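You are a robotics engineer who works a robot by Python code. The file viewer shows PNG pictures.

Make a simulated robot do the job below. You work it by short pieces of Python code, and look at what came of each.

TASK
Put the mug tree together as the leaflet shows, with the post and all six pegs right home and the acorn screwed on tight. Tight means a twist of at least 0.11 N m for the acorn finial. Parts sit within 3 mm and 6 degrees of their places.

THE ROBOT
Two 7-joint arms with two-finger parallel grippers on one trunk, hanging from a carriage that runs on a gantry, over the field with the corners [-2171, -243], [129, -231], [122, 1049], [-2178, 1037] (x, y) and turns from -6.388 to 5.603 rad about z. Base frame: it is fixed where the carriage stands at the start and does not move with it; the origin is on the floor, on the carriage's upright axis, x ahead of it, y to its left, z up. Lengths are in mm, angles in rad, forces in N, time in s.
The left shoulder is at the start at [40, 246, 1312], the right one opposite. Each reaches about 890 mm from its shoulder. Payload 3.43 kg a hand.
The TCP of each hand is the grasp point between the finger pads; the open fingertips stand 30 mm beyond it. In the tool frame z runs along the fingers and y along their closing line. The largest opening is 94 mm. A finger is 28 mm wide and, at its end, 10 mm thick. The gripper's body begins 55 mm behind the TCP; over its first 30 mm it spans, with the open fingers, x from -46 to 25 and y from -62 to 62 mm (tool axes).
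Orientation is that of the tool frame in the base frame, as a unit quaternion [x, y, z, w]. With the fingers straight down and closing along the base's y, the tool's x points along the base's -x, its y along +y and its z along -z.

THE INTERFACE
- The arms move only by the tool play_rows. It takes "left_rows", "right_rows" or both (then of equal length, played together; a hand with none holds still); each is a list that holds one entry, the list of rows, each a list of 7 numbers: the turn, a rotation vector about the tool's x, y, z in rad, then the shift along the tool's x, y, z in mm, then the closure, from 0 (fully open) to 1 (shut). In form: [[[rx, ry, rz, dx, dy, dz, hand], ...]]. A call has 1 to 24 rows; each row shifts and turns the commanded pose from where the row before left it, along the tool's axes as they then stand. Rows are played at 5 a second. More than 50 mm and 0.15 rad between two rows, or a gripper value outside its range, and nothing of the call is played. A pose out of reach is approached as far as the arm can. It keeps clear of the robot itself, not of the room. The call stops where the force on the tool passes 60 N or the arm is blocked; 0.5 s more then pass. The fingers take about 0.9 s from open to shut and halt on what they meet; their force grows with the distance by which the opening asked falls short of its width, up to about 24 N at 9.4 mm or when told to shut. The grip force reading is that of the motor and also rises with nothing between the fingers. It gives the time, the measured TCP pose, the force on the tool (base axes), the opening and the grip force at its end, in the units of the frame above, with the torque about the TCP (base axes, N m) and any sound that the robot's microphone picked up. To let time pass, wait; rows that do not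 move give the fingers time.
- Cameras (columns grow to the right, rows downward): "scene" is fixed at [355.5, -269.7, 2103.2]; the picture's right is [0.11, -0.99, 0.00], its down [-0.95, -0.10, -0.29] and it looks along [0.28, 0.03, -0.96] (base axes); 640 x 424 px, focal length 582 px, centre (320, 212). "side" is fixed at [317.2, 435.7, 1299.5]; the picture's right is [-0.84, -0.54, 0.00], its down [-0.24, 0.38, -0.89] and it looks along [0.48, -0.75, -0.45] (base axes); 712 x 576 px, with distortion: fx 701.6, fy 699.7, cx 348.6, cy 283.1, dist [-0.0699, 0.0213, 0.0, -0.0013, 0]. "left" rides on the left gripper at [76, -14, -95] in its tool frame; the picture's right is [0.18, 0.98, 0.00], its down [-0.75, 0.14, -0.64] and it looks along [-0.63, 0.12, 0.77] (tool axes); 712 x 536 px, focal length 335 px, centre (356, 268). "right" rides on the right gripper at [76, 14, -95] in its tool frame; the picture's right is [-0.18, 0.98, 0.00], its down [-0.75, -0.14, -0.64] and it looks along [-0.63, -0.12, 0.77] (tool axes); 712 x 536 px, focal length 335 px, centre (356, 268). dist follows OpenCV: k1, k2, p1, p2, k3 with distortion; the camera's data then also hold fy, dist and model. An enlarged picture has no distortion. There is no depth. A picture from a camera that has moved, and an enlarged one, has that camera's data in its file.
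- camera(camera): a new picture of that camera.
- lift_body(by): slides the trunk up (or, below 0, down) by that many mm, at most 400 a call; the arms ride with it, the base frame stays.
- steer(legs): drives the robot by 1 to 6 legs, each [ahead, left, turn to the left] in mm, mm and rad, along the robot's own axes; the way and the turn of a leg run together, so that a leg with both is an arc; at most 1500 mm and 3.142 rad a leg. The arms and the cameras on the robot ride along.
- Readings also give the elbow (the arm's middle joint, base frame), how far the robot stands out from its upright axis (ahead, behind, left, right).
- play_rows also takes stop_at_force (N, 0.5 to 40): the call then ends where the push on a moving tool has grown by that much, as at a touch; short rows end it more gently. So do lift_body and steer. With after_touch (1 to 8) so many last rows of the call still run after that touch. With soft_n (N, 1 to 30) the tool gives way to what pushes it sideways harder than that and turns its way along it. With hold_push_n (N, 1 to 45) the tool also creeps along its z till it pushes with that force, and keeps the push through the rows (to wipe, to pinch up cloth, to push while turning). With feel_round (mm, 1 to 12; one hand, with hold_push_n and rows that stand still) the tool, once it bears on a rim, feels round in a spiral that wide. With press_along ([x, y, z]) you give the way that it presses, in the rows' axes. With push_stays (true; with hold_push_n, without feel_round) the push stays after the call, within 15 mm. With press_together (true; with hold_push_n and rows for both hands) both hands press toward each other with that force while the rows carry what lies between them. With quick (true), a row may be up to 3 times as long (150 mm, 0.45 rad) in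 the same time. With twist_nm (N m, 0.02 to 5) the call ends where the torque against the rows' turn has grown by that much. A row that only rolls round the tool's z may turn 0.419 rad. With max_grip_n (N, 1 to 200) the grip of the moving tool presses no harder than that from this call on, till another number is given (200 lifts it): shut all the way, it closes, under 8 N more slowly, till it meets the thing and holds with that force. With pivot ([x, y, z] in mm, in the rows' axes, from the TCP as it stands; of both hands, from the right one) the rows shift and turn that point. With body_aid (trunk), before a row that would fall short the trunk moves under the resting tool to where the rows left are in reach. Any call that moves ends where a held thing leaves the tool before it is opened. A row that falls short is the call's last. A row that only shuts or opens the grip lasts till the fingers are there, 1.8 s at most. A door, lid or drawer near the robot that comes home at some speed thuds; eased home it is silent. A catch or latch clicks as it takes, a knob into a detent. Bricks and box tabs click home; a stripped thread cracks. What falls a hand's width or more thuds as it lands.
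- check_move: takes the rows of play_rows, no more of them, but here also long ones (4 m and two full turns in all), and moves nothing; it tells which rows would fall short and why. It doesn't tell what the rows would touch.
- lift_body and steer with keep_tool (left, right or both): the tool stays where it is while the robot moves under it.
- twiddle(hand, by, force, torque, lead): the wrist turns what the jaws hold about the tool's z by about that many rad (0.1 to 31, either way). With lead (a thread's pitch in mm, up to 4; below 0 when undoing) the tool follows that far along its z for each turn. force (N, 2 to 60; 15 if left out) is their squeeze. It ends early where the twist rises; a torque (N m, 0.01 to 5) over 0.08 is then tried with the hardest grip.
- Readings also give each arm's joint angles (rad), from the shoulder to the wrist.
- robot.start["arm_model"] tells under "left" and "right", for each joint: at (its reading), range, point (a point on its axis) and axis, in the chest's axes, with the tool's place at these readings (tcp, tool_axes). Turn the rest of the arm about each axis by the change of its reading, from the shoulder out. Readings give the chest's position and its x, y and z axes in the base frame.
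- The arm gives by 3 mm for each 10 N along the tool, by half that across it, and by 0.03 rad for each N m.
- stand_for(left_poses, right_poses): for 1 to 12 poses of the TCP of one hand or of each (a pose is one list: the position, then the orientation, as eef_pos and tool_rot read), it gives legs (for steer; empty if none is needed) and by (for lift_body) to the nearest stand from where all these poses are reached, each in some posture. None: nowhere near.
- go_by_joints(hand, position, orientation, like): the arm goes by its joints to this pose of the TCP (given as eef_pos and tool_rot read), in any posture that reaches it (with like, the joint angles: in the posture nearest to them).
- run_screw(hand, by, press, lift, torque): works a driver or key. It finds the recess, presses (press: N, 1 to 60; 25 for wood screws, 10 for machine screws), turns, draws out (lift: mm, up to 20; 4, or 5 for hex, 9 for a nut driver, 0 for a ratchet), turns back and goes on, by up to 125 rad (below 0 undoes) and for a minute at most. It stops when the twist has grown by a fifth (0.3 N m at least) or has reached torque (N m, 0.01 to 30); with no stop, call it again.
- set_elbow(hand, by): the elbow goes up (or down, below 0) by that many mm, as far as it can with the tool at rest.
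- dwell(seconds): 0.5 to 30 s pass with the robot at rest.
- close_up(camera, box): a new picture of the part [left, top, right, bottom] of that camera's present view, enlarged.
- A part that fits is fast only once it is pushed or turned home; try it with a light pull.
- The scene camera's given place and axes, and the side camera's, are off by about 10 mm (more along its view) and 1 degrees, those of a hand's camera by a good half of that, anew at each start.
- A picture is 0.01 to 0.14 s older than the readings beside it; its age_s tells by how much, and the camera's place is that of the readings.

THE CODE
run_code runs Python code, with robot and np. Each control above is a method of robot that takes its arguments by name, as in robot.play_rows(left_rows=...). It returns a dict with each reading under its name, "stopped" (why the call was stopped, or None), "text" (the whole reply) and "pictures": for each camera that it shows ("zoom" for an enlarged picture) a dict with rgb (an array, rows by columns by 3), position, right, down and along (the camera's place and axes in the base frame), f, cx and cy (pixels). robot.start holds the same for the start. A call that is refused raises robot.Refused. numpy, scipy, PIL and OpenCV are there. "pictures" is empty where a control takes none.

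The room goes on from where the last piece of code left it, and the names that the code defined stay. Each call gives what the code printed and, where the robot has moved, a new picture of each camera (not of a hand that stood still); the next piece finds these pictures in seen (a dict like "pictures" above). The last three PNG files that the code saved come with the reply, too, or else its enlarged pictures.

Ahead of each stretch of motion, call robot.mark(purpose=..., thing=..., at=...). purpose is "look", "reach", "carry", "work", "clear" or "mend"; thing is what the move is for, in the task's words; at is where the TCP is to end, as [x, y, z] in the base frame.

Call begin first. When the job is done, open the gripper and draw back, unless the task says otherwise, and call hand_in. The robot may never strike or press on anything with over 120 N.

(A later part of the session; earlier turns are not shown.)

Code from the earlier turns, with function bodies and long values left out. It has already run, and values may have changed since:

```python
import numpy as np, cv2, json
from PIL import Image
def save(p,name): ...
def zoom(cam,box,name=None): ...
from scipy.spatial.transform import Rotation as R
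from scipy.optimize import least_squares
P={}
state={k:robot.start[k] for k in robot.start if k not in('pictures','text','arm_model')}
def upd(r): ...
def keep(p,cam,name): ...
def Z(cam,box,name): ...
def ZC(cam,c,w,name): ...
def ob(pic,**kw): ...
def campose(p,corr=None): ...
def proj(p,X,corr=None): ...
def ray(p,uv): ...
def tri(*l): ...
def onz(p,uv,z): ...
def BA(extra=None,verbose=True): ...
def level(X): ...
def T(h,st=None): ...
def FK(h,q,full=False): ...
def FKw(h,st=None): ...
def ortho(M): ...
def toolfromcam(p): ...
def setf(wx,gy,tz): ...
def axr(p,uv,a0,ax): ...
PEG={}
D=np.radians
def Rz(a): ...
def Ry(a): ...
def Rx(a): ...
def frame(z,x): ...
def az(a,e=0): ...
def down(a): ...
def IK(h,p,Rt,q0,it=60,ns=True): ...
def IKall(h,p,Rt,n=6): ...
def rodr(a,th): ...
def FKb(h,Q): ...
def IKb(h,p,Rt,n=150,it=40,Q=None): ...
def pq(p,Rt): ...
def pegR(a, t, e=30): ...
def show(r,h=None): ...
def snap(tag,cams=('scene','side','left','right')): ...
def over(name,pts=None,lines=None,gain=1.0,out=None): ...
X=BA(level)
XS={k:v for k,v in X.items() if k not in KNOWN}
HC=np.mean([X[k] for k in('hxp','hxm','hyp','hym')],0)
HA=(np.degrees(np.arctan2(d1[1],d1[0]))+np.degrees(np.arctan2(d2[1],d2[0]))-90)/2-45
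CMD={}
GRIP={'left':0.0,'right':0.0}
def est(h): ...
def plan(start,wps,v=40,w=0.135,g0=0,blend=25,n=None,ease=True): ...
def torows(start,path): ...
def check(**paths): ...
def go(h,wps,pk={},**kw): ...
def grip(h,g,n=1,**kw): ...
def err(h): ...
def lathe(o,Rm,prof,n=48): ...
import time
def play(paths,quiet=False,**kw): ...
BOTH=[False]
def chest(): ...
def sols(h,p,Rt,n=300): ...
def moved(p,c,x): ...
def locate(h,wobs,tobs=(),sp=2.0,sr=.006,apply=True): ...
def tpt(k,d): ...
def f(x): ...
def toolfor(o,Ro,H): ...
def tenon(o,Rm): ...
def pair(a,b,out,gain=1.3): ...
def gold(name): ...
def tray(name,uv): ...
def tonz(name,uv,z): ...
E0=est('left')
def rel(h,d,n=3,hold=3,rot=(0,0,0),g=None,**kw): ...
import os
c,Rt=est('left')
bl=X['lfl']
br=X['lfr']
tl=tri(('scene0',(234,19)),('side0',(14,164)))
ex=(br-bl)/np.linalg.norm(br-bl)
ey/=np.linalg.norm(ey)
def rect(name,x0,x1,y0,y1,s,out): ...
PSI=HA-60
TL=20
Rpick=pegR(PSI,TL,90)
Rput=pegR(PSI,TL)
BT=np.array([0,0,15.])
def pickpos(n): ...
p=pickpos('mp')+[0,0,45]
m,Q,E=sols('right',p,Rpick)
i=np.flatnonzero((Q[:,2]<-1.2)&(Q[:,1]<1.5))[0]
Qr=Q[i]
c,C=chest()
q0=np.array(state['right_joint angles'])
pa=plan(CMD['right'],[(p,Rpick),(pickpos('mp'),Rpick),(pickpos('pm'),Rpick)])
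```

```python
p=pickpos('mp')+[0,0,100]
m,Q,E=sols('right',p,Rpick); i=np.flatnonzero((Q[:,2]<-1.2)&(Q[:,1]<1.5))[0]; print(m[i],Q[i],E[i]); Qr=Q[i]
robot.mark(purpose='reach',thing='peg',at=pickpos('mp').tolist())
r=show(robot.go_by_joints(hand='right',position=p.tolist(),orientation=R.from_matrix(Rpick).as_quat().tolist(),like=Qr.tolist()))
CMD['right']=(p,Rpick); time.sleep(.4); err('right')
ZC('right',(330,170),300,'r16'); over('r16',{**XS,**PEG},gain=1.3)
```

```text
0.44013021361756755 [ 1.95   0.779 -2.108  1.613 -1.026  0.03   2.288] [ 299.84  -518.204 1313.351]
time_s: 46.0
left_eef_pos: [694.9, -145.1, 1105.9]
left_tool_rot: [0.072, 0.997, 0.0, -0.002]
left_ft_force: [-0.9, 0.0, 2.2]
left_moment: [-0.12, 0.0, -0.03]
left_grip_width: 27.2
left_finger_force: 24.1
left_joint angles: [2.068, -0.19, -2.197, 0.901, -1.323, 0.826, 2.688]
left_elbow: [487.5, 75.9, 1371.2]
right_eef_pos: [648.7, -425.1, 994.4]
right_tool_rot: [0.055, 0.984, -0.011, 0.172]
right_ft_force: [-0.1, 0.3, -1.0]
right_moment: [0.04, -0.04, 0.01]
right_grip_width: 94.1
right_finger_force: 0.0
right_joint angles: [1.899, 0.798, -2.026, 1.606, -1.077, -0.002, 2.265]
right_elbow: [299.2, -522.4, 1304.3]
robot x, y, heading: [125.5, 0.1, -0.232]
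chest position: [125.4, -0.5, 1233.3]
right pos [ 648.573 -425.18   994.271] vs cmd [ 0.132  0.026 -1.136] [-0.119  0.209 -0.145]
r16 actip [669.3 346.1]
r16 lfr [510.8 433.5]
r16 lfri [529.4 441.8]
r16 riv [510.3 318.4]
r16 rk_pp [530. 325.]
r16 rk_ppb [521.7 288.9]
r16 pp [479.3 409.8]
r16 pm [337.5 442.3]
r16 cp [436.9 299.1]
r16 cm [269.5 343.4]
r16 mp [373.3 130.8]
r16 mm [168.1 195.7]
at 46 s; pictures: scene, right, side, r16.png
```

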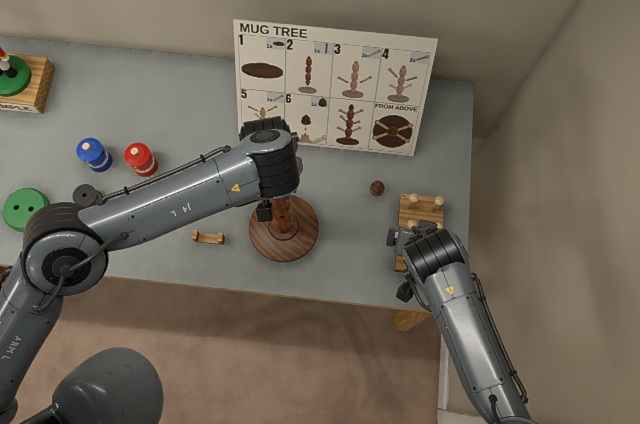

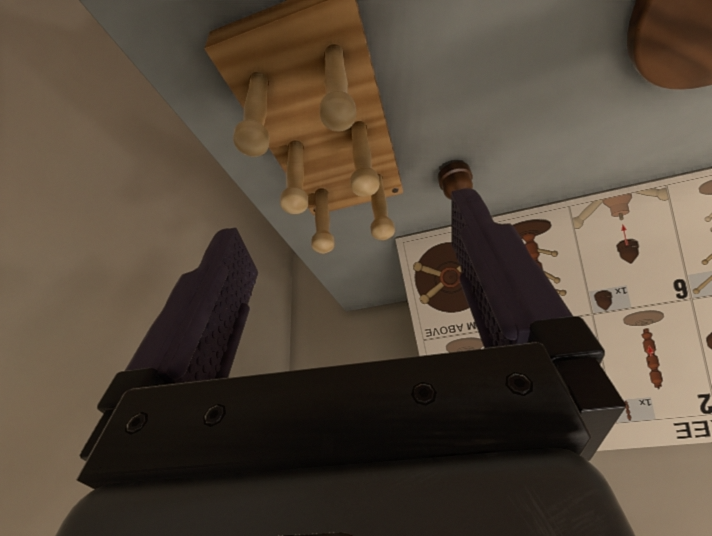

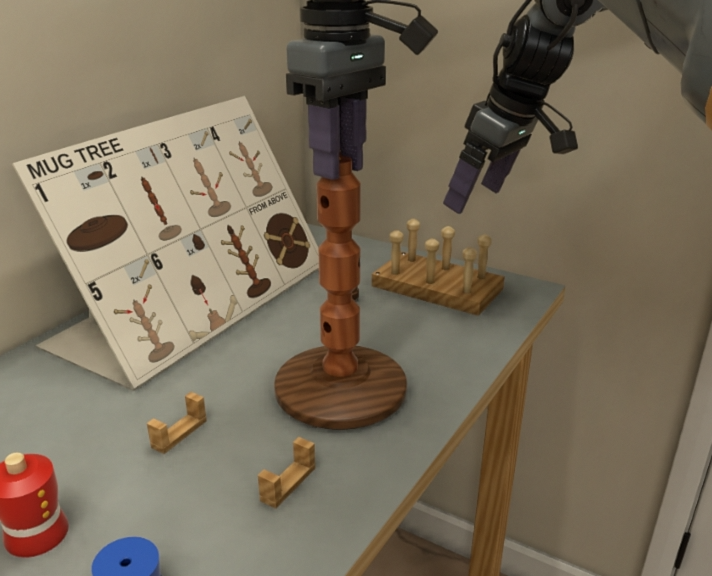

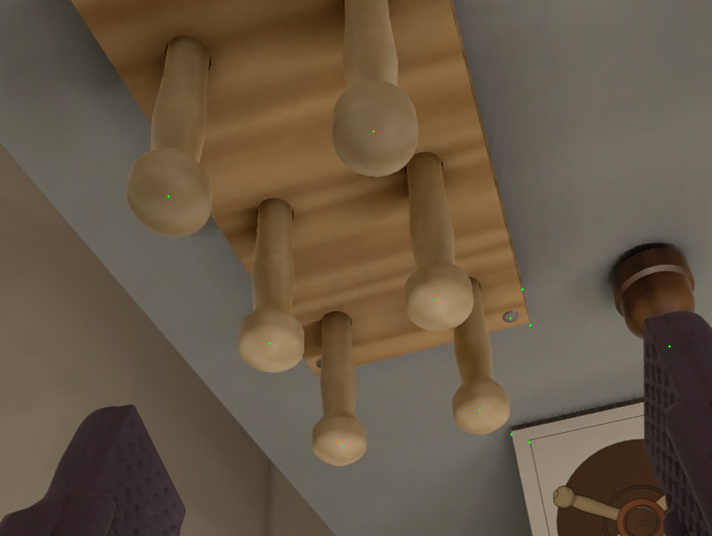

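```python
for n in PEG: PEG[n][2]=881.0
OFFP=np.array([-.6,.5,0.8])
g=pickpos('mp')+OFFP
robot.mark(purpose='reach',thing='peg',at=g.tolist())
pa=plan(CMD['right'],[(g,Rpick)],v=22); pa=[(a,b,.57) for a,b,_ in pa]+[(g,Rpick,1.0)]
r=play({'right':pa}); time.sleep(.3); err('right')
ZC('right',(345,190),300,'r17'); ZC('side',(465,265),120,'s17')
PEGP=[(9.5,3),(4,10.5),(-4,10.5),(-11,5.8),(-30,6.9),(-60,5.9)]
over('r17',None,lathe(PEG['mp'],np.eye(3),PEGP),gain=1.4); over('s17',gain=1.3)
```

```text
time_s: 48.4
right_eef_pos: [647.3, -424.2, 895.2]
right_tool_rot: [0.055, 0.983, -0.008, 0.176]
right_ft_force: [-0.5, 0.3, -0.2]
right_moment: [0.0, 0.0, -0.01]
right_grip_width: 19.6
right_finger_force: 24.3
right_joint angles: [1.714, 0.771, -2.075, 1.546, -0.89, -0.105, 2.227]
right_elbow: [315.8, -519.6, 1254.3]
right joints allow a turn about the tool's z of: [0.873, -5.411]
robot x, y, heading: [125.5, 0.1, -0.232]
chest position: [125.2, -1.1, 1232.2]
right pos [ 648.478 -424.694  894.687] vs cmd [ 0.637  0.013 -1.208] [ 0.014 -0.264 -0.109]
at 48 s; pictures: scene, right, side, r17.png, s17.png
```

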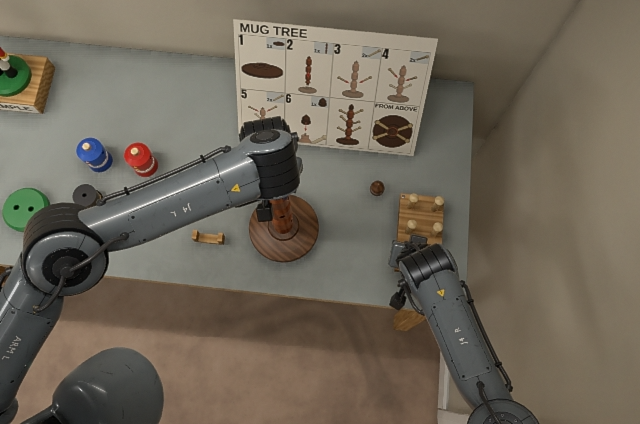

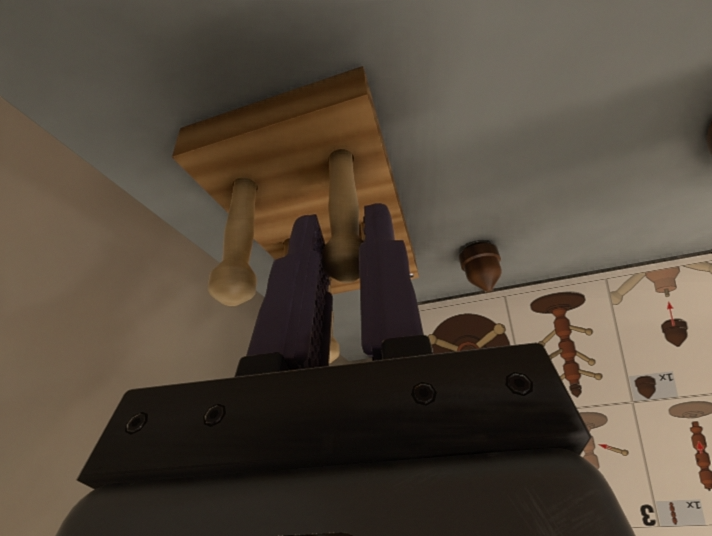

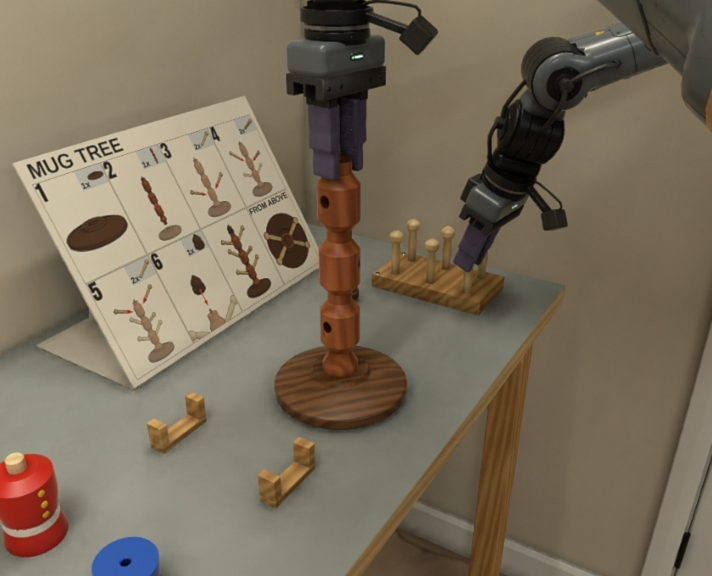

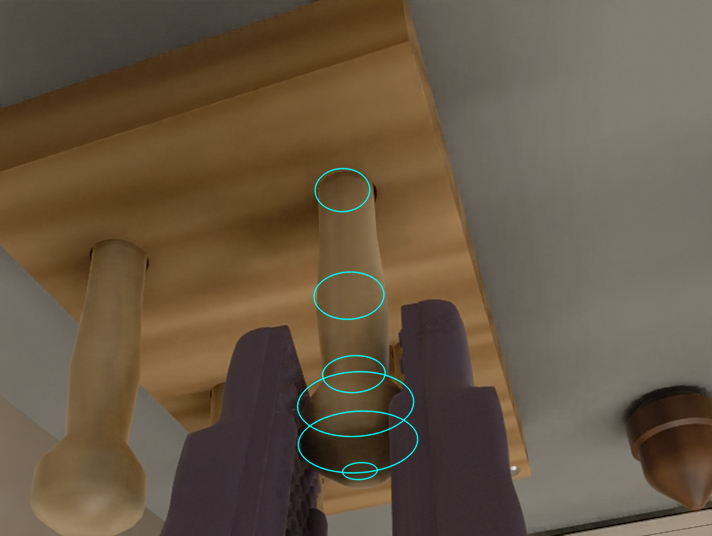

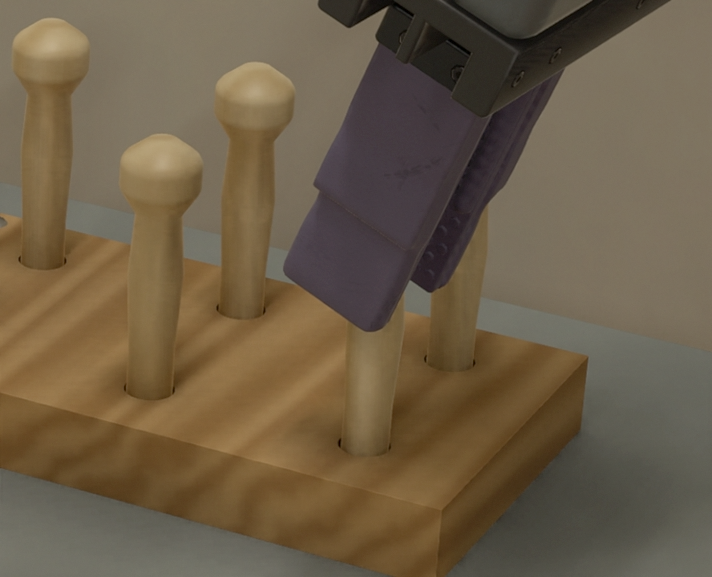

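```python
U=az(PSI,30); HS=[65.5,140.8,216.2]
def mouth(k): return HC+[0,0,HS[k]]+23*az(PSI)
def putpos(k,d): return mouth(k)+U*(79+d)-Rput@BT
def carrywp(g,k,d,off=np.zeros(3)): return [(g+[0,0,45],Rpick),(putpos(k,d+25)+off,Rput),(putpos(k,d)+off,Rput)]
pa=plan(CMD['right'],carrywp(g,0,18,np.array([0,0,1.])),g0=1,v=25,w=.125,blend=20)
TIP=BT+Rpick.T@[0,0,-79]
for p,Rm,_ in pa: print((p+Rm@TIP).round(1))
print(check(right=pa))
robot.mark(purpose='carry',thing='peg',at=putpos(0,-16).tolist())
r=go('right',carrywp(g,0,18,np.array([0,0,1.])),dict(v=25,w=.125,blend=20)); time.sleep(.4); err('right')
def views(k,tag,d=18):
    m=mouth(k)+U*(d+10)
    ZC('side',proj('side0',m),120,'s'+tag); ZC('scene',proj('scene0',m),106,'c'+tag); snap(tag,['right']); ZC('right',proj('right'+tag,mouth(k)+U*d),150,'r'+tag)
views(0,'18')
for n in('s18','c18','r18'): over(n,{'m':mouth(0)},gain=1.4)
```

```text
[ 652.9 -425.3  814.8]
[ 653.1 -424.1  838. ]
[ 655.6 -407.8  849.7]
[ 659.8 -380.8  854.4]
[ 664.  -353.8  860.2]
[ 668.1 -327.3  867.3]
[ 672.2 -301.2  875.6]
[ 676.2 -275.9  885. ]
[ 680.1 -251.5  895.5]
[ 683.9 -228.   906.9]
[ 687.4 -205.6  915.9]
[ 689.4 -189.7  911.7]
[ 690.2 -182.3  907.6]
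every row is in reach
time_s: 51.4
right_eef_pos: [676.7, -263.2, 955.3]
right_tool_rot: [0.133, 0.847, 0.484, 0.177]
right_ft_force: [-0.1, -1.1, 0.8]
right_moment: [0.01, -0.01, 0.0]
right_grip_width: 19.6
right_finger_force: 24.1
right_joint angles: [1.361, 0.866, -1.71, 1.532, -0.333, 0.48, 2.498]
right_elbow: [287.4, -536.1, 1179.1]
right joints allow a turn about the tool's z of: [1.047, -5.934]
robot x, y, heading: [125.5, 0.1, -0.232]
chest position: [126.4, -0.6, 1234.0]
right pos [ 676.918 -262.972  955.383] vs cmd [ 0.588 -1.09   1.221] [ 0.011 -0.071  0.065]
s18 m [282.6 397. ]
c18 m [252.7 206.7]
r18 m [348.9 169.4]
at 51 s; pictures: scene, right, side, s18.png, c18.png, r18.png
```

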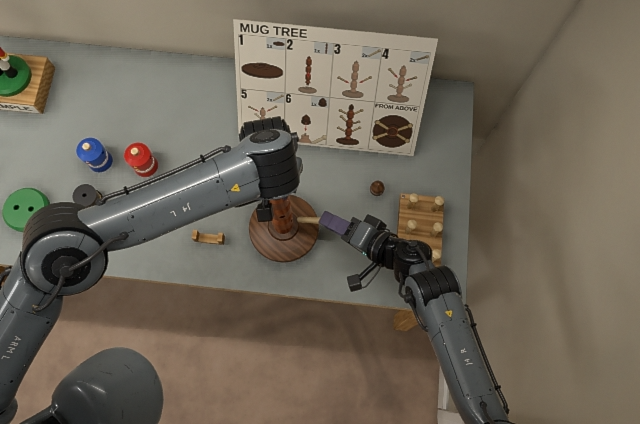

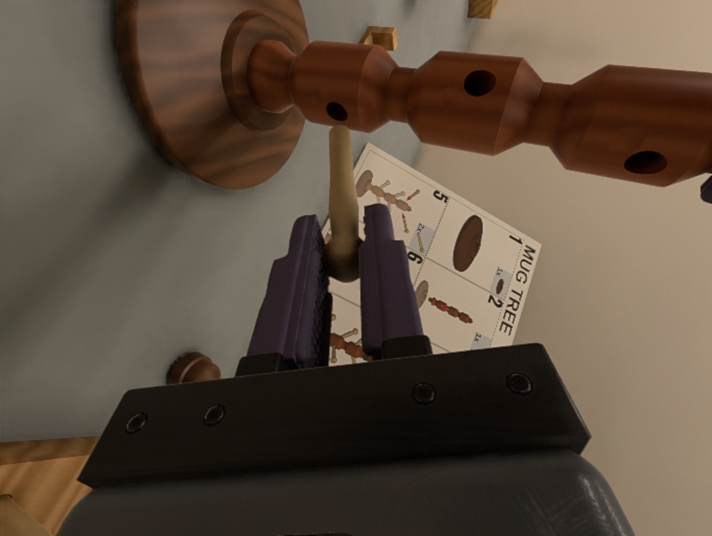

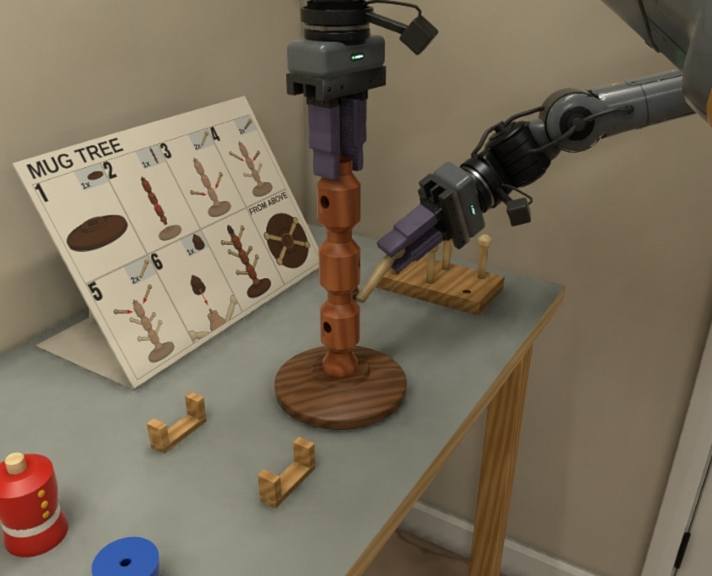

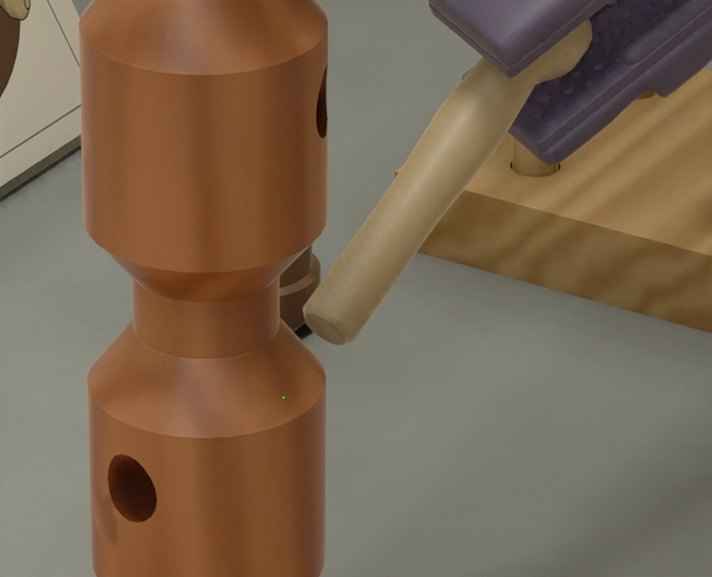

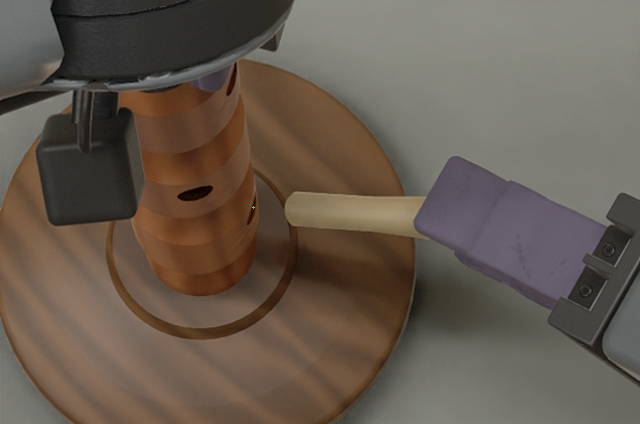

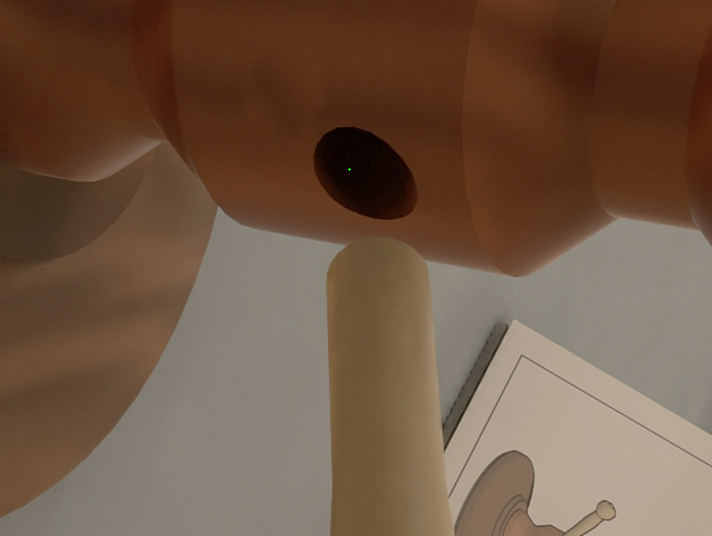

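```python
from scipy.ndimage import map_coordinates, gaussian_filter
HOLES=[(0,0),(0,180),(1,-60),(1,120),(2,0),(2,180)]  # tier, azimuth in the post's frame
RH=6.5
def rim(k,a,n=20,hs=None):
    t=np.linspace(0,2*np.pi,n,endpoint=False); y=RH*np.cos(t); x=np.sqrt(23**2-y*y); z=(hs or HS)[k]+(x-23)*np.tan(D(30))+RH*np.sin(t)/np.cos(D(30))
    return np.c_[x,y,z]@Rz(a).T
def pegr(s): return np.interp(s,[0,1.2,18,36,50,68],[4.8,6,6,6.6,7,5.8])
def sil(o,a,s,r,cam):
    C=o+np.outer(s,a); v=cam-C; v-=np.outer(v@a,a); d=np.linalg.norm(v,axis=1,keepdims=True); v/=d; n=np.cross(a,v); k=r[:,None]/d
    return [C+r[:,None]*(k*v+sg*np.sqrt(1-k*k)*n) for sg in(1,-1)]
def unpack(x):
    Rpo=R.from_rotvec([x[2],x[3],0]).as_matrix()@Rz(x[4]); return np.array([x[0],x[1],HC[2]]),Rpo,x[5:8],az(x[8],x[9])
def curves(x,name,c0,x0,peg=True):
    p=P[name]; o,Rpo,tip,u=unpack(x); o0,Rpo0,tip0,u0=unpack(x0)
    if p['cam']=='right': p=moved(p,c0,x[10:16])
    cam=campose(p)[0]; out=[]; hs=list(np.array(HS)+x[16])
    for k,a in HOLES:
        nrm=Rpo0@az(a); m=o0+Rpo0@(az(a)*23+[0,0,HS[k]]); v=P[name]['position']-m
        if nrm@v/np.linalg.norm(v)>.2: out.append(('h',o+rim(k,a,hs=hs)@Rpo.T,True))
    for s0,s1,r in((43,76,23),(118,152,23),(193,227,23)):
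        s=np.linspace(s0,s1,6); out+=[('p',c,False) for c in sil(o,Rpo[:,2],s,np.full(6,r*1.),cam)]
    if peg:
        s=np.linspace(3,54,18); out+=[('g',c,False) for c in sil(tip,u,s,pegr(s),cam)]
        v=cam-tip; v/=np.linalg.norm(v); cs=v@u; e1=v-cs*u; e1/=np.linalg.norm(e1); e2=np.cross(u,e1)
        sg=1 if (P[name]['position']-tip0)@u0>0 else -1
        t=np.linspace(-.7,.7,7); big=abs(cs)>.707
        out.append(('t',tip+u*(1.2 if big else 0)+(6 if big else 4.8)*(sg*np.outer(np.cos(t),e1)+np.outer(np.sin(t),e2)),False))
    return [(k,proj(p,c),cl) for k,c,cl in out]
def edges(name,uv,nr,K):
    p=P[name]
    if '_g' not in p: p['_g']=[gaussian_filter(np.log(p['rgb'][...,i].astype(float)+12),1.0) for i in range(3)]
    t=np.arange(-K-1,K+1.01,.5); S=uv[:,None]+t[None,:,None]*nr[:,None]; tg=np.c_[-nr[:,1],nr[:,0]]
    V=np.stack([sum(map_coordinates(g,[S[...,1]+j*tg[:,None,1],S[...,0]+j*tg[:,None,0]],order=1,mode='nearest') for j in(-2,0,2))/3 for g in p['_g']],-1)
    V=np.concatenate([V.mean(-1,keepdims=True),2*(V-V.mean(-1,keepdims=True))],-1)
    G_=np.linalg.norm(V[:,2:]-V[:,:-2],axis=-1); t=t[1:-1]; i=(G_*np.exp(-.5*(t/K/1.2)**2)).argmax(1)
    H,W=p['rgb'].shape[:2]; ok=(G_[np.arange(len(i)),i]>.025)&(uv[:,0]>3)&(uv[:,0]<W-3)&(uv[:,1]>3)&(uv[:,1]<H-3)
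    return uv+t[i][:,None]*nr,ok
def fitall(names,x0,sig,peg=True,Ks=(22,14,8,5,4),draw=True,man=()):
    c0=est('right')[0]; x=x0.copy()
    for K in Ks:
        M={}
        for n in names:
            cv=curves(x,n,c0,x0,peg); uv=np.vstack([c for _,c,_ in cv])
            tg=np.vstack([(np.roll(c,-1,0)-np.roll(c,1,0)) if cl else np.gradient(c,axis=0) for _,c,cl in cv]); nr=np.c_[-tg[:,1],tg[:,0]]; nr/=np.linalg.norm(nr,axis=1,keepdims=True)
            sc=P[n]['f']/np.linalg.norm(P[n]['position']-x[5:8])/8
            e,ok=edges(n,uv,nr,max(3,round(K*sc))); M[n]=(e,nr,ok)
        def res(x):
            r=[((np.vstack([c for _,c,_ in curves(x,n,c0,x0,peg)])-M[n][0])*M[n][1]).sum(1)[M[n][2]]/1.5 for n in names]
            r=np.concatenate(r); f=max(1,K/5); return np.r_[np.sign(r)*f*np.sqrt(np.log1p((r/f)**2)),(x-x0)/sig]
        s=least_squares(res,x,x_scale=sig,max_nfev=12); x=s.x
    print('n',len(s.fun)-len(x),'med',np.median(abs(s.fun[:-len(x)]))*1.5)
    if draw:
        for n in names:
            im=np.clip((P[n]['rgb']/255.)**.72*255,0,255).astype(np.uint8).copy()
            for k,c,cl in curves(x,n,c0,x0,peg):
                for q in c:
                    if abs(q).max()<2000: cv2.circle(im,(int(round(q[0]*8)),int(round(q[1]*8))),10,(0,255,255),-1,cv2.LINE_AA,3)
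            Image.fromarray(im).save(n+'.png')
    return x
SIG=np.r_[3,3,.01,.01,4, 4,4,4,3,3, 2,2,2,.005,.005,.005, 1.0]
def report(x,k,a):
    o,Rpo,tip,u=unpack(x); m=o+Rpo@(az(a)*23+[0,0,HS[k]+x[16]]); uh=Rpo@az(a,30); sd=Rpo@az(a+90); up=np.cross(uh,sd); d=tip-m
    print('post',x[:2],np.degrees(x[2:4]),x[4],'dz',x[16],'| hand',x[10:13],np.degrees(x[13:16])); print('tip: out',d@uh,'side',d@sd,'up',d@up,'| angle side',np.degrees(u@sd),'up',np.degrees(u@up))
    return m,uh,tip,u
ZC('right',(470,120),460,'w18')
c,Rt=est('right'); x0=np.r_[HC[:2],0,0,PSI,c+Rt@TIP,PSI,30,np.zeros(7)]
print(tri(('s18',(326,329)),('c18',(289,209))),x0[5:8])
x0[12]=-1.5; x0[5:8]=tri(('s18',(326,329)),('c18',(289,209)))
xf=fitall(['w18','s18','c18','r18'],x0,SIG); m,uh,tip,u=report(xf,0,0)
```

```text
[ 689.977 -180.34   907.282] [ 690.77  -183.363  908.867]
n 379 med 0.7697432164378615
post [ 695.481 -144.493] [-0.376 -0.2  ] -96.58408836407853 dz -0.06012078665043216 | hand [-2.109 -0.943 -0.294] [-0.403 -0.188 -0.054]
tip: out 16.82781692364777 side -0.0675029614826482 up 0.557251743871088 | angle side -0.6966404509984461 up 0.32488106492864444
at 51 s; pictures: s18.png, c18.png, r18.png
```

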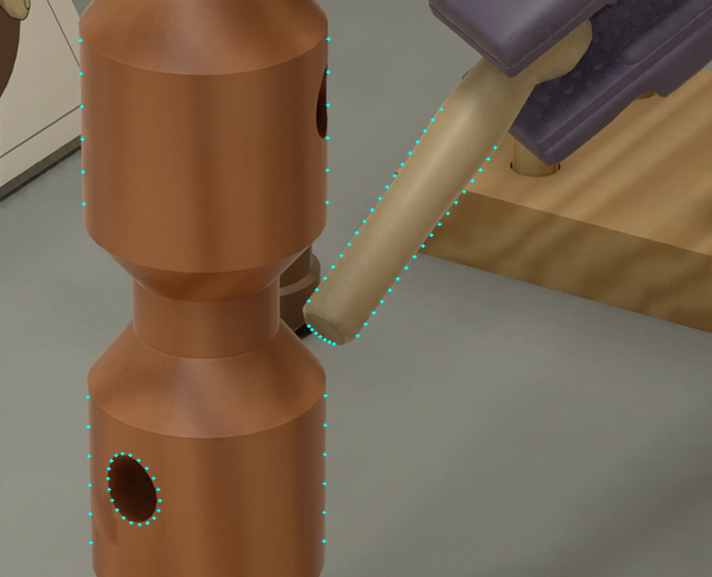

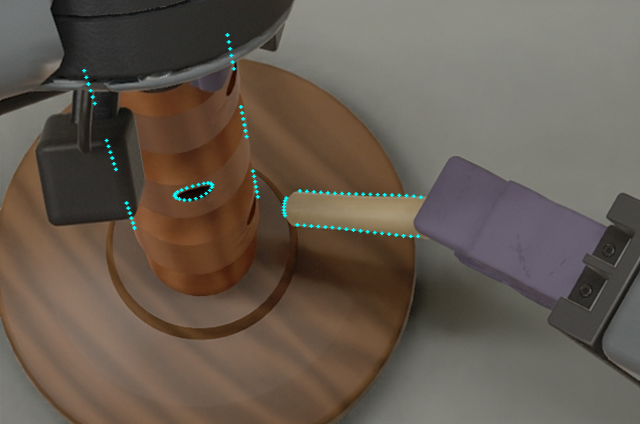

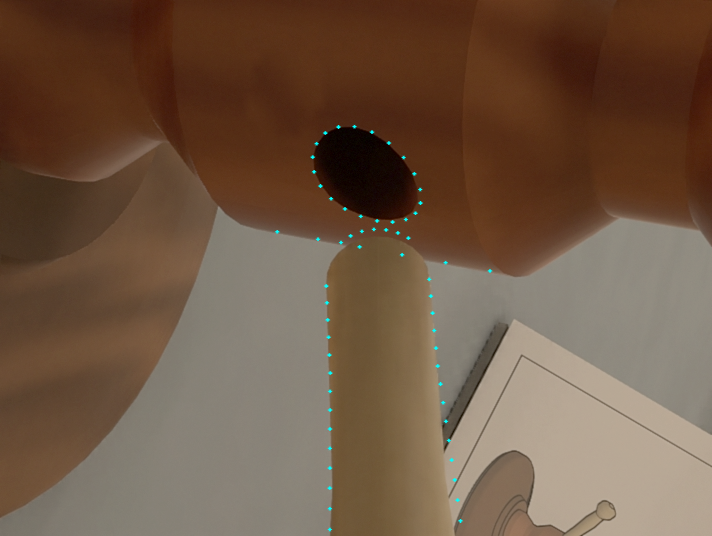

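```python
RH=6.35
def pegr(s): return np.interp(s,[0,1.2,18,36,50,68],[4.8,5.9,5.9,6.45,6.8,5.8])
def curves(x,name,c0,x0,peg=True):
    p=P[name]; o,Rpo,tip,u=unpack(x); o0,Rpo0,tip0,u0=unpack(x0); sh_=0
    if p['cam']=='right': p=moved(p,c0,x[10:16])
    if p['cam']=='side': sh_=x[17:19]*p['f']/800
    if p['cam']=='scene': sh_=x[19:21]*p['f']/1200
    cam=campose(p)[0]; out=[]; hs=list(np.array(HS)+x[16])
    for k,a in HOLES:
        nrm=Rpo0@az(a); m=o0+Rpo0@(az(a)*23+[0,0,HS[k]]); v=P[name]['position']-m
        if nrm@v/np.linalg.norm(v)>.1 and (k,a) not in FILLED: out.append(('h',o+rim(k,a,hs=hs)@Rpo.T,True))
    for s0,s1,r in((43,76,23),(118,152,23),(193,227,23)):
        s=np.linspace(s0,s1,6); out+=[('p',c,False) for c in sil(o,Rpo[:,2],s,np.full(6,22.9),cam)]
    if peg:
        s=np.linspace(3,50,16); out+=[('g',c,False) for c in sil(tip,u,s,pegr(s),cam)]
        v=cam-tip; v/=np.linalg.norm(v); cs=v@u; e1=v-cs*u; e1/=np.linalg.norm(e1); e2=np.cross(u,e1)
        sg=1 if (P[name]['position']-tip0)@u0>0 else -1
        big=abs(cs)>.707; t=np.linspace(-1.2,1.2,15) if big else np.linspace(-.7,.7,7)
        out.append(('t',tip+u*(1.2 if big else 0)+(5.9 if big else 4.8)*(sg*np.outer(np.cos(t),e1)+np.outer(np.sin(t),e2)),False))
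    return [(k,proj(p,c)+sh_,cl) for k,c,cl in out]
FILLED=set()
SIG=np.r_[2,2,.01,.01,4, 4,4,4,3,3, 2,2,2,.006,.006,.006, .7, .7,.7,.7,.7]
x0=np.r_[xf[:17],np.zeros(4)]; x0[2:4]=0; x0[10:16]*=.5
xf=fitall(['s18','c18','r18','w18'],x0,SIG,Ks=(14,10,8,5,4)); m,uh,tip,u=report(xf,0,0); print(xf[17:])
```

```text
n 441 med 0.49795711592102065
post [ 694.725 -143.647] [0.232 0.215] -97.02044651984134 dz -0.07646566336951367 | hand [-1.954 -0.998 -1.629] [ 0.216  0.185 -0.198]
tip: out 17.25818556317097 side 0.5899597258521415 up 0.7104830051473768 | angle side 0.30754289500428134 up -0.4795407499667101
[-0.208  0.02   0.026  0.632]
at 51 s; pictures: c18.png, r18.png, w18.png
```

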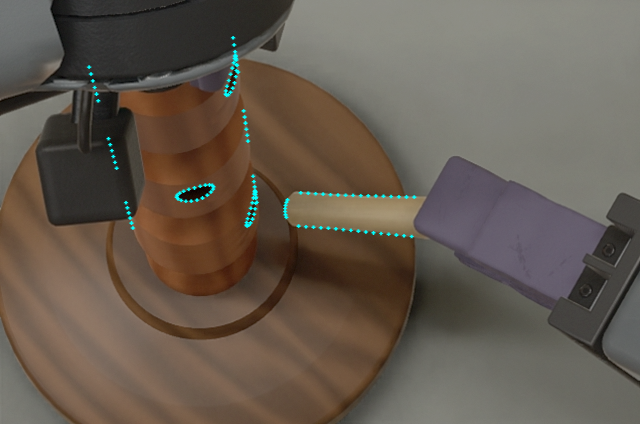

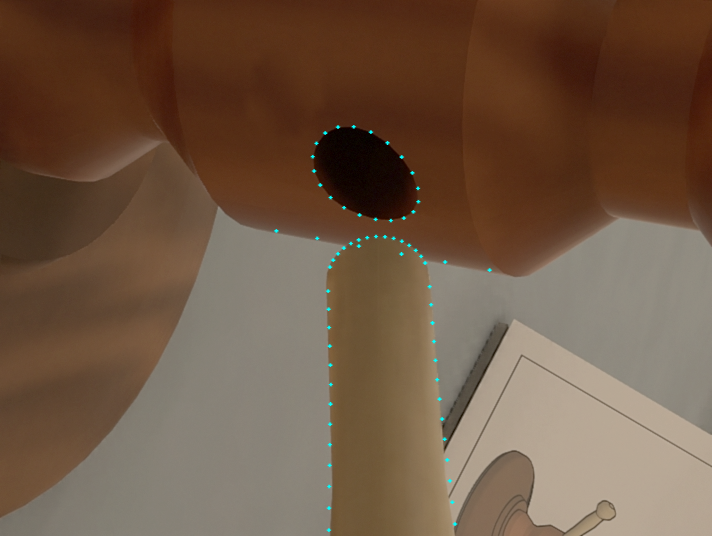

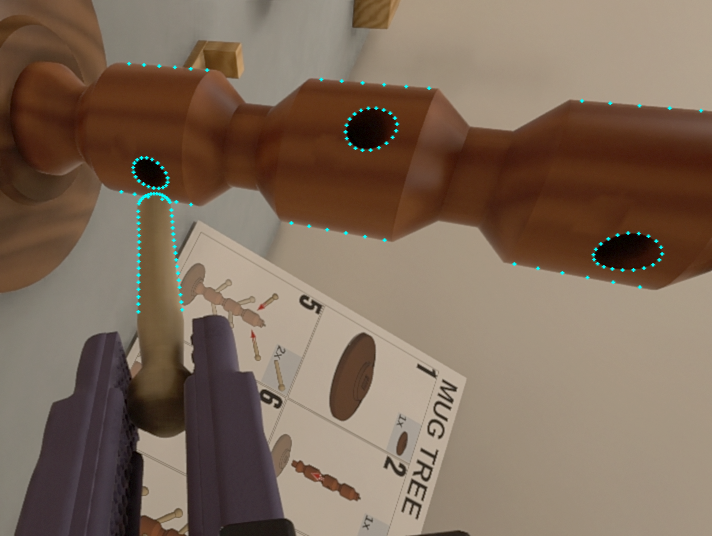

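```python
BOTH[0]=True
c,Rt=est('right'); c2=c+xf[10:13]; Rt2=R.from_rotvec(xf[13:16]).as_matrix()@Rt; TIPM=Rt2.T@(tip-c2); UM=Rt2.T@u; print('tip in tool',TIPM,UM,TIP)
Cpre=CMD['right']; Epre=c; base=Cpre[0]+(m-tip)
robot.mark(purpose='work',thing='peg',at=(base-17*uh).tolist())
pa=[(base+d*uh,Rput,1.0) for d in(13,9,6,3,0,-3,-6,-9,-12,-14,-16,-18,-20,-22)]
r=play({'right':pa},stop_at_force=5); print(r['stopped'])
d=est('right')[0]-Epre+tip-m; print('tip out',d@uh,d-uh*(d@uh))
views(0,'19')
```

```text
tip in tool [26.47   0.815 92.759] [-0.339 -0.008 -0.941] [27.02  -0.    89.236]
time_s: 55.0
left_eef_pos: [694.8, -145.2, 1105.9]
left_tool_rot: [0.072, 0.997, 0.0, -0.002]
left_ft_force: [0.1, 0.1, 2.0]
left_moment: [-0.08, 0.01, 0.02]
left_grip_width: 27.2
left_finger_force: 24.4
left_joint angles: [2.066, -0.19, -2.197, 0.901, -1.323, 0.824, 2.69]
left_elbow: [488.3, 77.3, 1375.7]
right_eef_pos: [678.9, -231.6, 935.3]
right_tool_rot: [0.133, 0.847, 0.483, 0.178]
right_ft_force: [0.1, -2.2, 0.6]
right_moment: [-0.03, -0.01, -0.05]
right_grip_width: 19.6
right_finger_force: 23.9
right_joint angles: [1.312, 0.808, -1.696, 1.529, -0.314, 0.414, 2.494]
right_elbow: [300.9, -521.6, 1162.4]
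right joints allow a turn about the tool's z of: [1.047, -5.934]
robot x, y, heading: [125.5, 0.1, -0.232]
chest position: [126.5, -0.8, 1233.8]
stopped in row 14 (right hand): the force on the tool changed by as much as was asked; the commanded pose now lies on the row's line, as far along as the tool got
stopped in row 14 (right hand): the force on the tool changed by as much as was asked; the commanded pose now lies on the row's line, as far along as the tool got
tip out -20.243562259520356 [-0.599 -0.177 -0.433]
at 55 s; pictures: scene, right, side, s19.png, c19.png, r19.png
```

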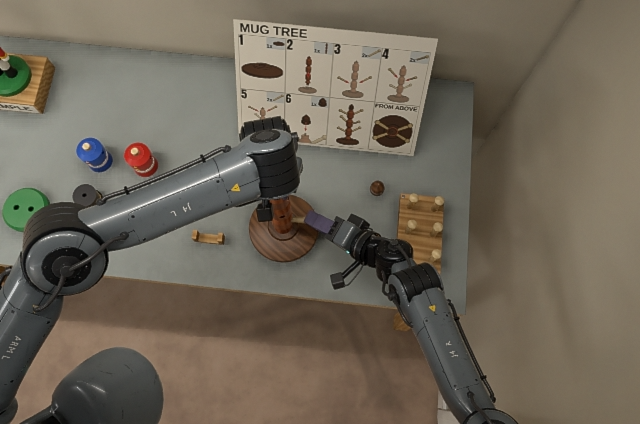

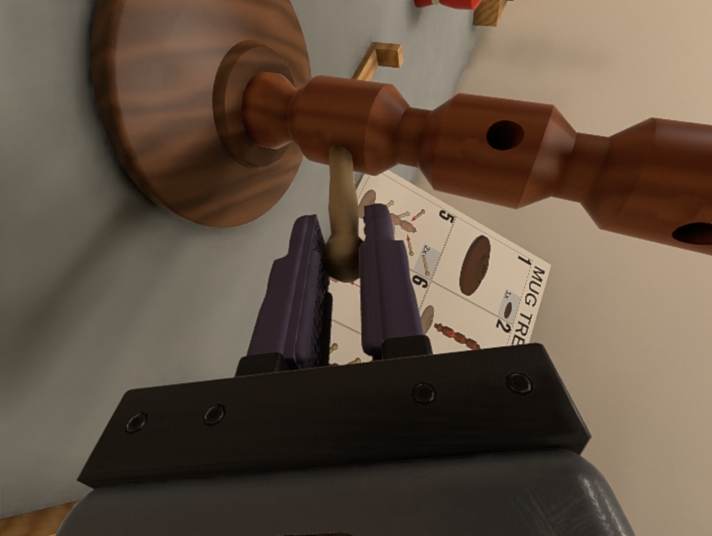

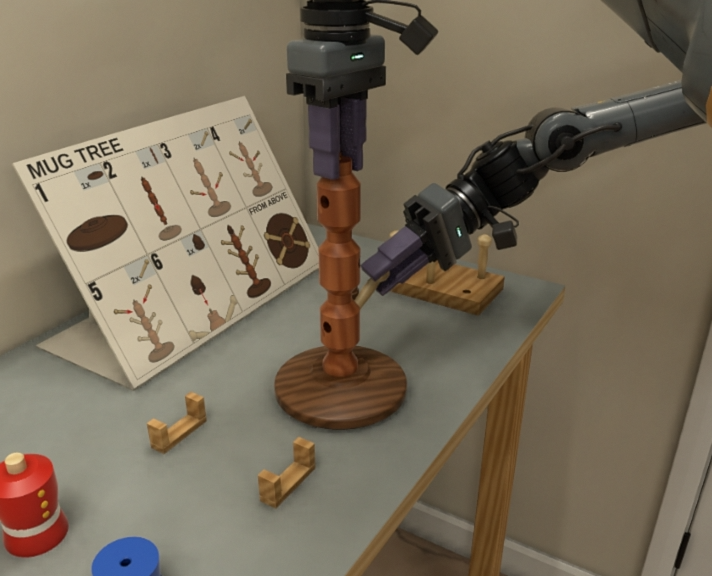

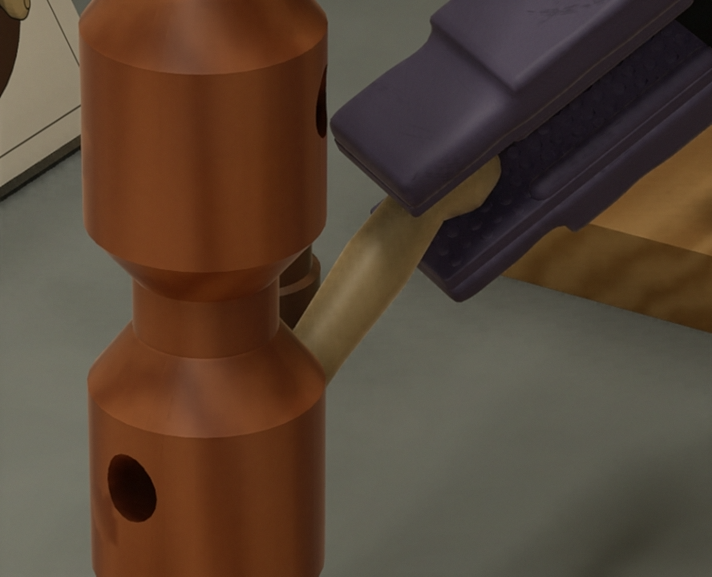

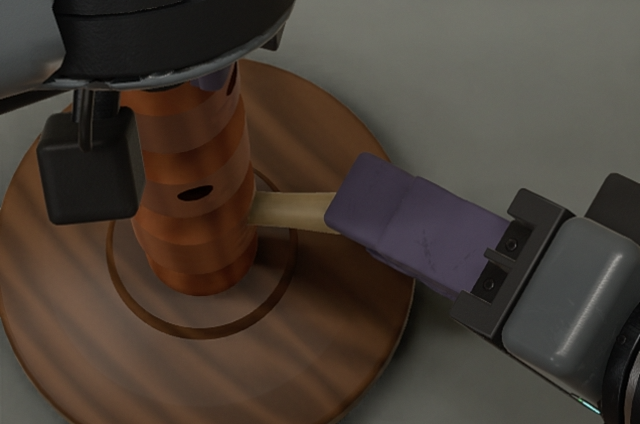

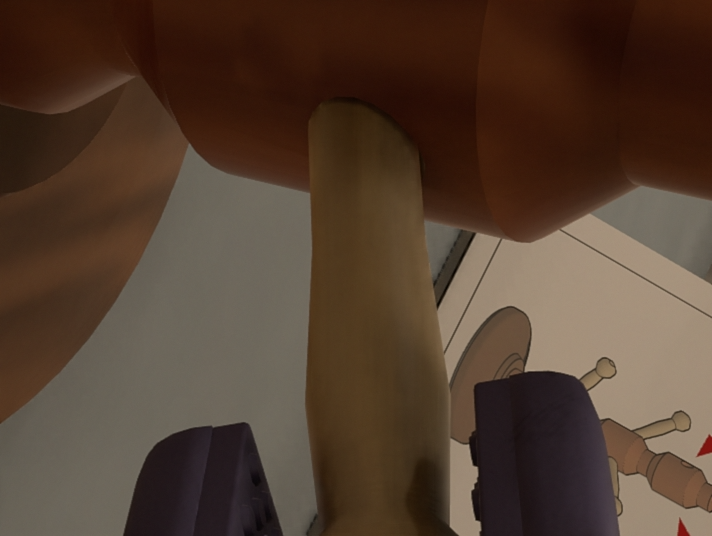

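```python
def two(dl,dr,n=3,hold=3,quiet=False):
    rows={h:[[0,0,0,*(np.array(d)/n).tolist(),GRIP[h]]]*n+[[0,0,0,0,0,0,GRIP[h]]]*hold for h,d in(('left',dl),('right',dr))}
    r=upd(robot.play_rows(left_rows=[rows['left']],right_rows=[rows['right']]))
    print({k:v for k,v in r.items() if ('force' in k and 'finger' not in k) or 'eef' in k or k=='stopped' or 'sound' in k}); return r
UT=Rput.T@uh
r=two([0,0,5],-UT*4); E1=est('right')[0]; d=E1-Epre+tip-m; print('tip out',d@uh); print([l for l in r['text'].split('\n') if not l.startswith(('left','right'))])
ZC('right',(345,170),150,'r20a')
r=two([0,0,-5],UT*6.5); d=est('right')[0]-Epre+tip-m; print('tip out',d@uh)
ZC('right',(345,170),150,'r20b'); pair('r20a','r20b','a',1.5); os.remove('r20a.png'); os.remove('r20b.png')
```

```text
{'stopped': None, 'left_eef_pos': [696.5, -144.7, 1104.7], 'left_ft_force': [-1.4, 1.4, 11.3], 'left_mean force': [-1.15, 1.44, 11.36], 'right_eef_pos': [680.5, -232.5, 935.3], 'right_ft_force': [-3.2, -6.7, 5.4], 'right_mean force': [-2.32, -6.72, 4.57]}
tip out -20.236129586990717
['time_s: 56.3', 'trunk travel left (down, up): [-467.0, 314.0]', 'robot x, y, heading: [125.5, 0.1, -0.232]', 'stands out: [644.0, 94.0, 312.0, 544.0]', 'chest position: [125.9, -0.7, 1233.9]', 'chest axes: [[0.9741, -0.2259, 0.0008], [0.2259, 0.9741, -0.0009], [-0.0006, 0.0011, 1.0]]']
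{'stopped': None, 'left_eef_pos': [696.0, -144.5, 1104.7], 'left_ft_force': [-0.5, -0.2, 0.6], 'left_mean force': [0.09, 0.06, 0.08], 'right_eef_pos': [679.3, -232.5, 937.0], 'right_ft_force': [0.1, 0.0, -0.2], 'right_mean force': [0.2, -0.33, -0.4]}
tip out -19.08950247970675
at 58 s; pictures: scene, side, a.png
```

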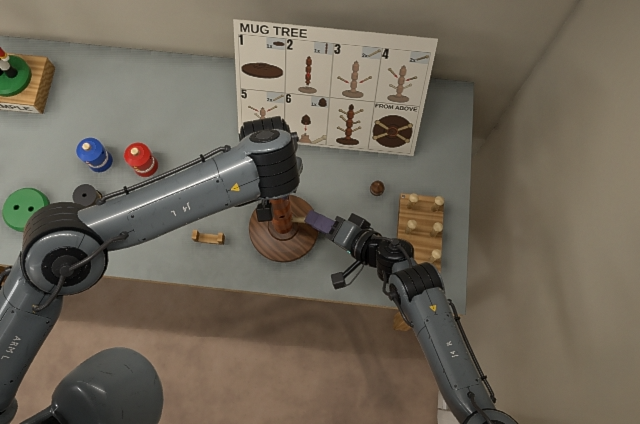

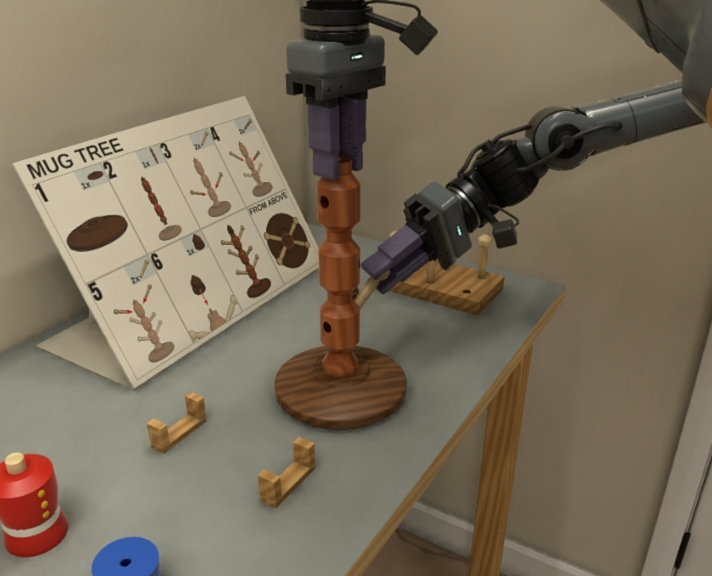

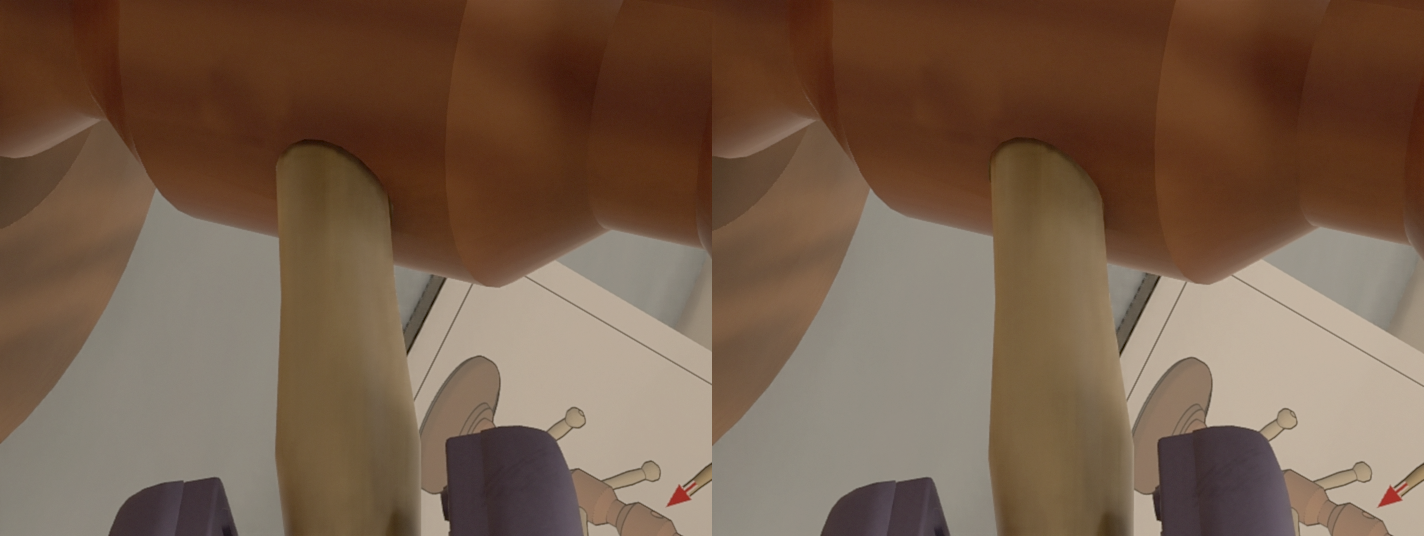

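```python
SD=Rput.T@az(PSI+90)
r=two([0.7,0,10],-UT*10+SD*.6,4,3); d=est('right')[0]-Epre+tip-m; print('tip out',d@uh); print([l for l in r['text'].split('\n') if not l.startswith(('left','right','chest','robot','trunk','stands'))])
ZC('right',(345,170),150,'r20a')
r=two([-.7,0,-10],UT*12.3-SD*.6,4,3); d=est('right')[0]-Epre+tip-m; print('tip out',d@uh)
ZC('right',(345,170),150,'r20b'); pair('r20a','r20b','a',1.5); os.remove('r20a.png'); os.remove('r20b.png')
```

```text
{'stopped': None, 'left_eef_pos': [697.0, -143.1, 1104.9], 'left_ft_force': [-1.7, 1.7, 20.7], 'left_mean force': [-1.71, 2.14, 20.96], 'right_eef_pos': [684.7, -231.3, 936.2], 'right_ft_force': [-2.8, -9.8, 6.6], 'right_mean force': [-2.97, -9.55, 6.63]}
tip out -20.2943231515331
['time_s: 59.1']
{'stopped': None, 'left_eef_pos': [694.8, -144.4, 1105.9], 'left_ft_force': [-0.2, -1.4, -1.5], 'left_mean force': [-0.14, -0.7, -0.75], 'right_eef_pos': [678.2, -236.1, 938.2], 'right_ft_force': [0.6, -0.4, 0.2], 'right_mean force': [0.15, -0.03, -0.26]}
tip out -15.217734537443546
at 61 s; pictures: scene, side, a.png
```

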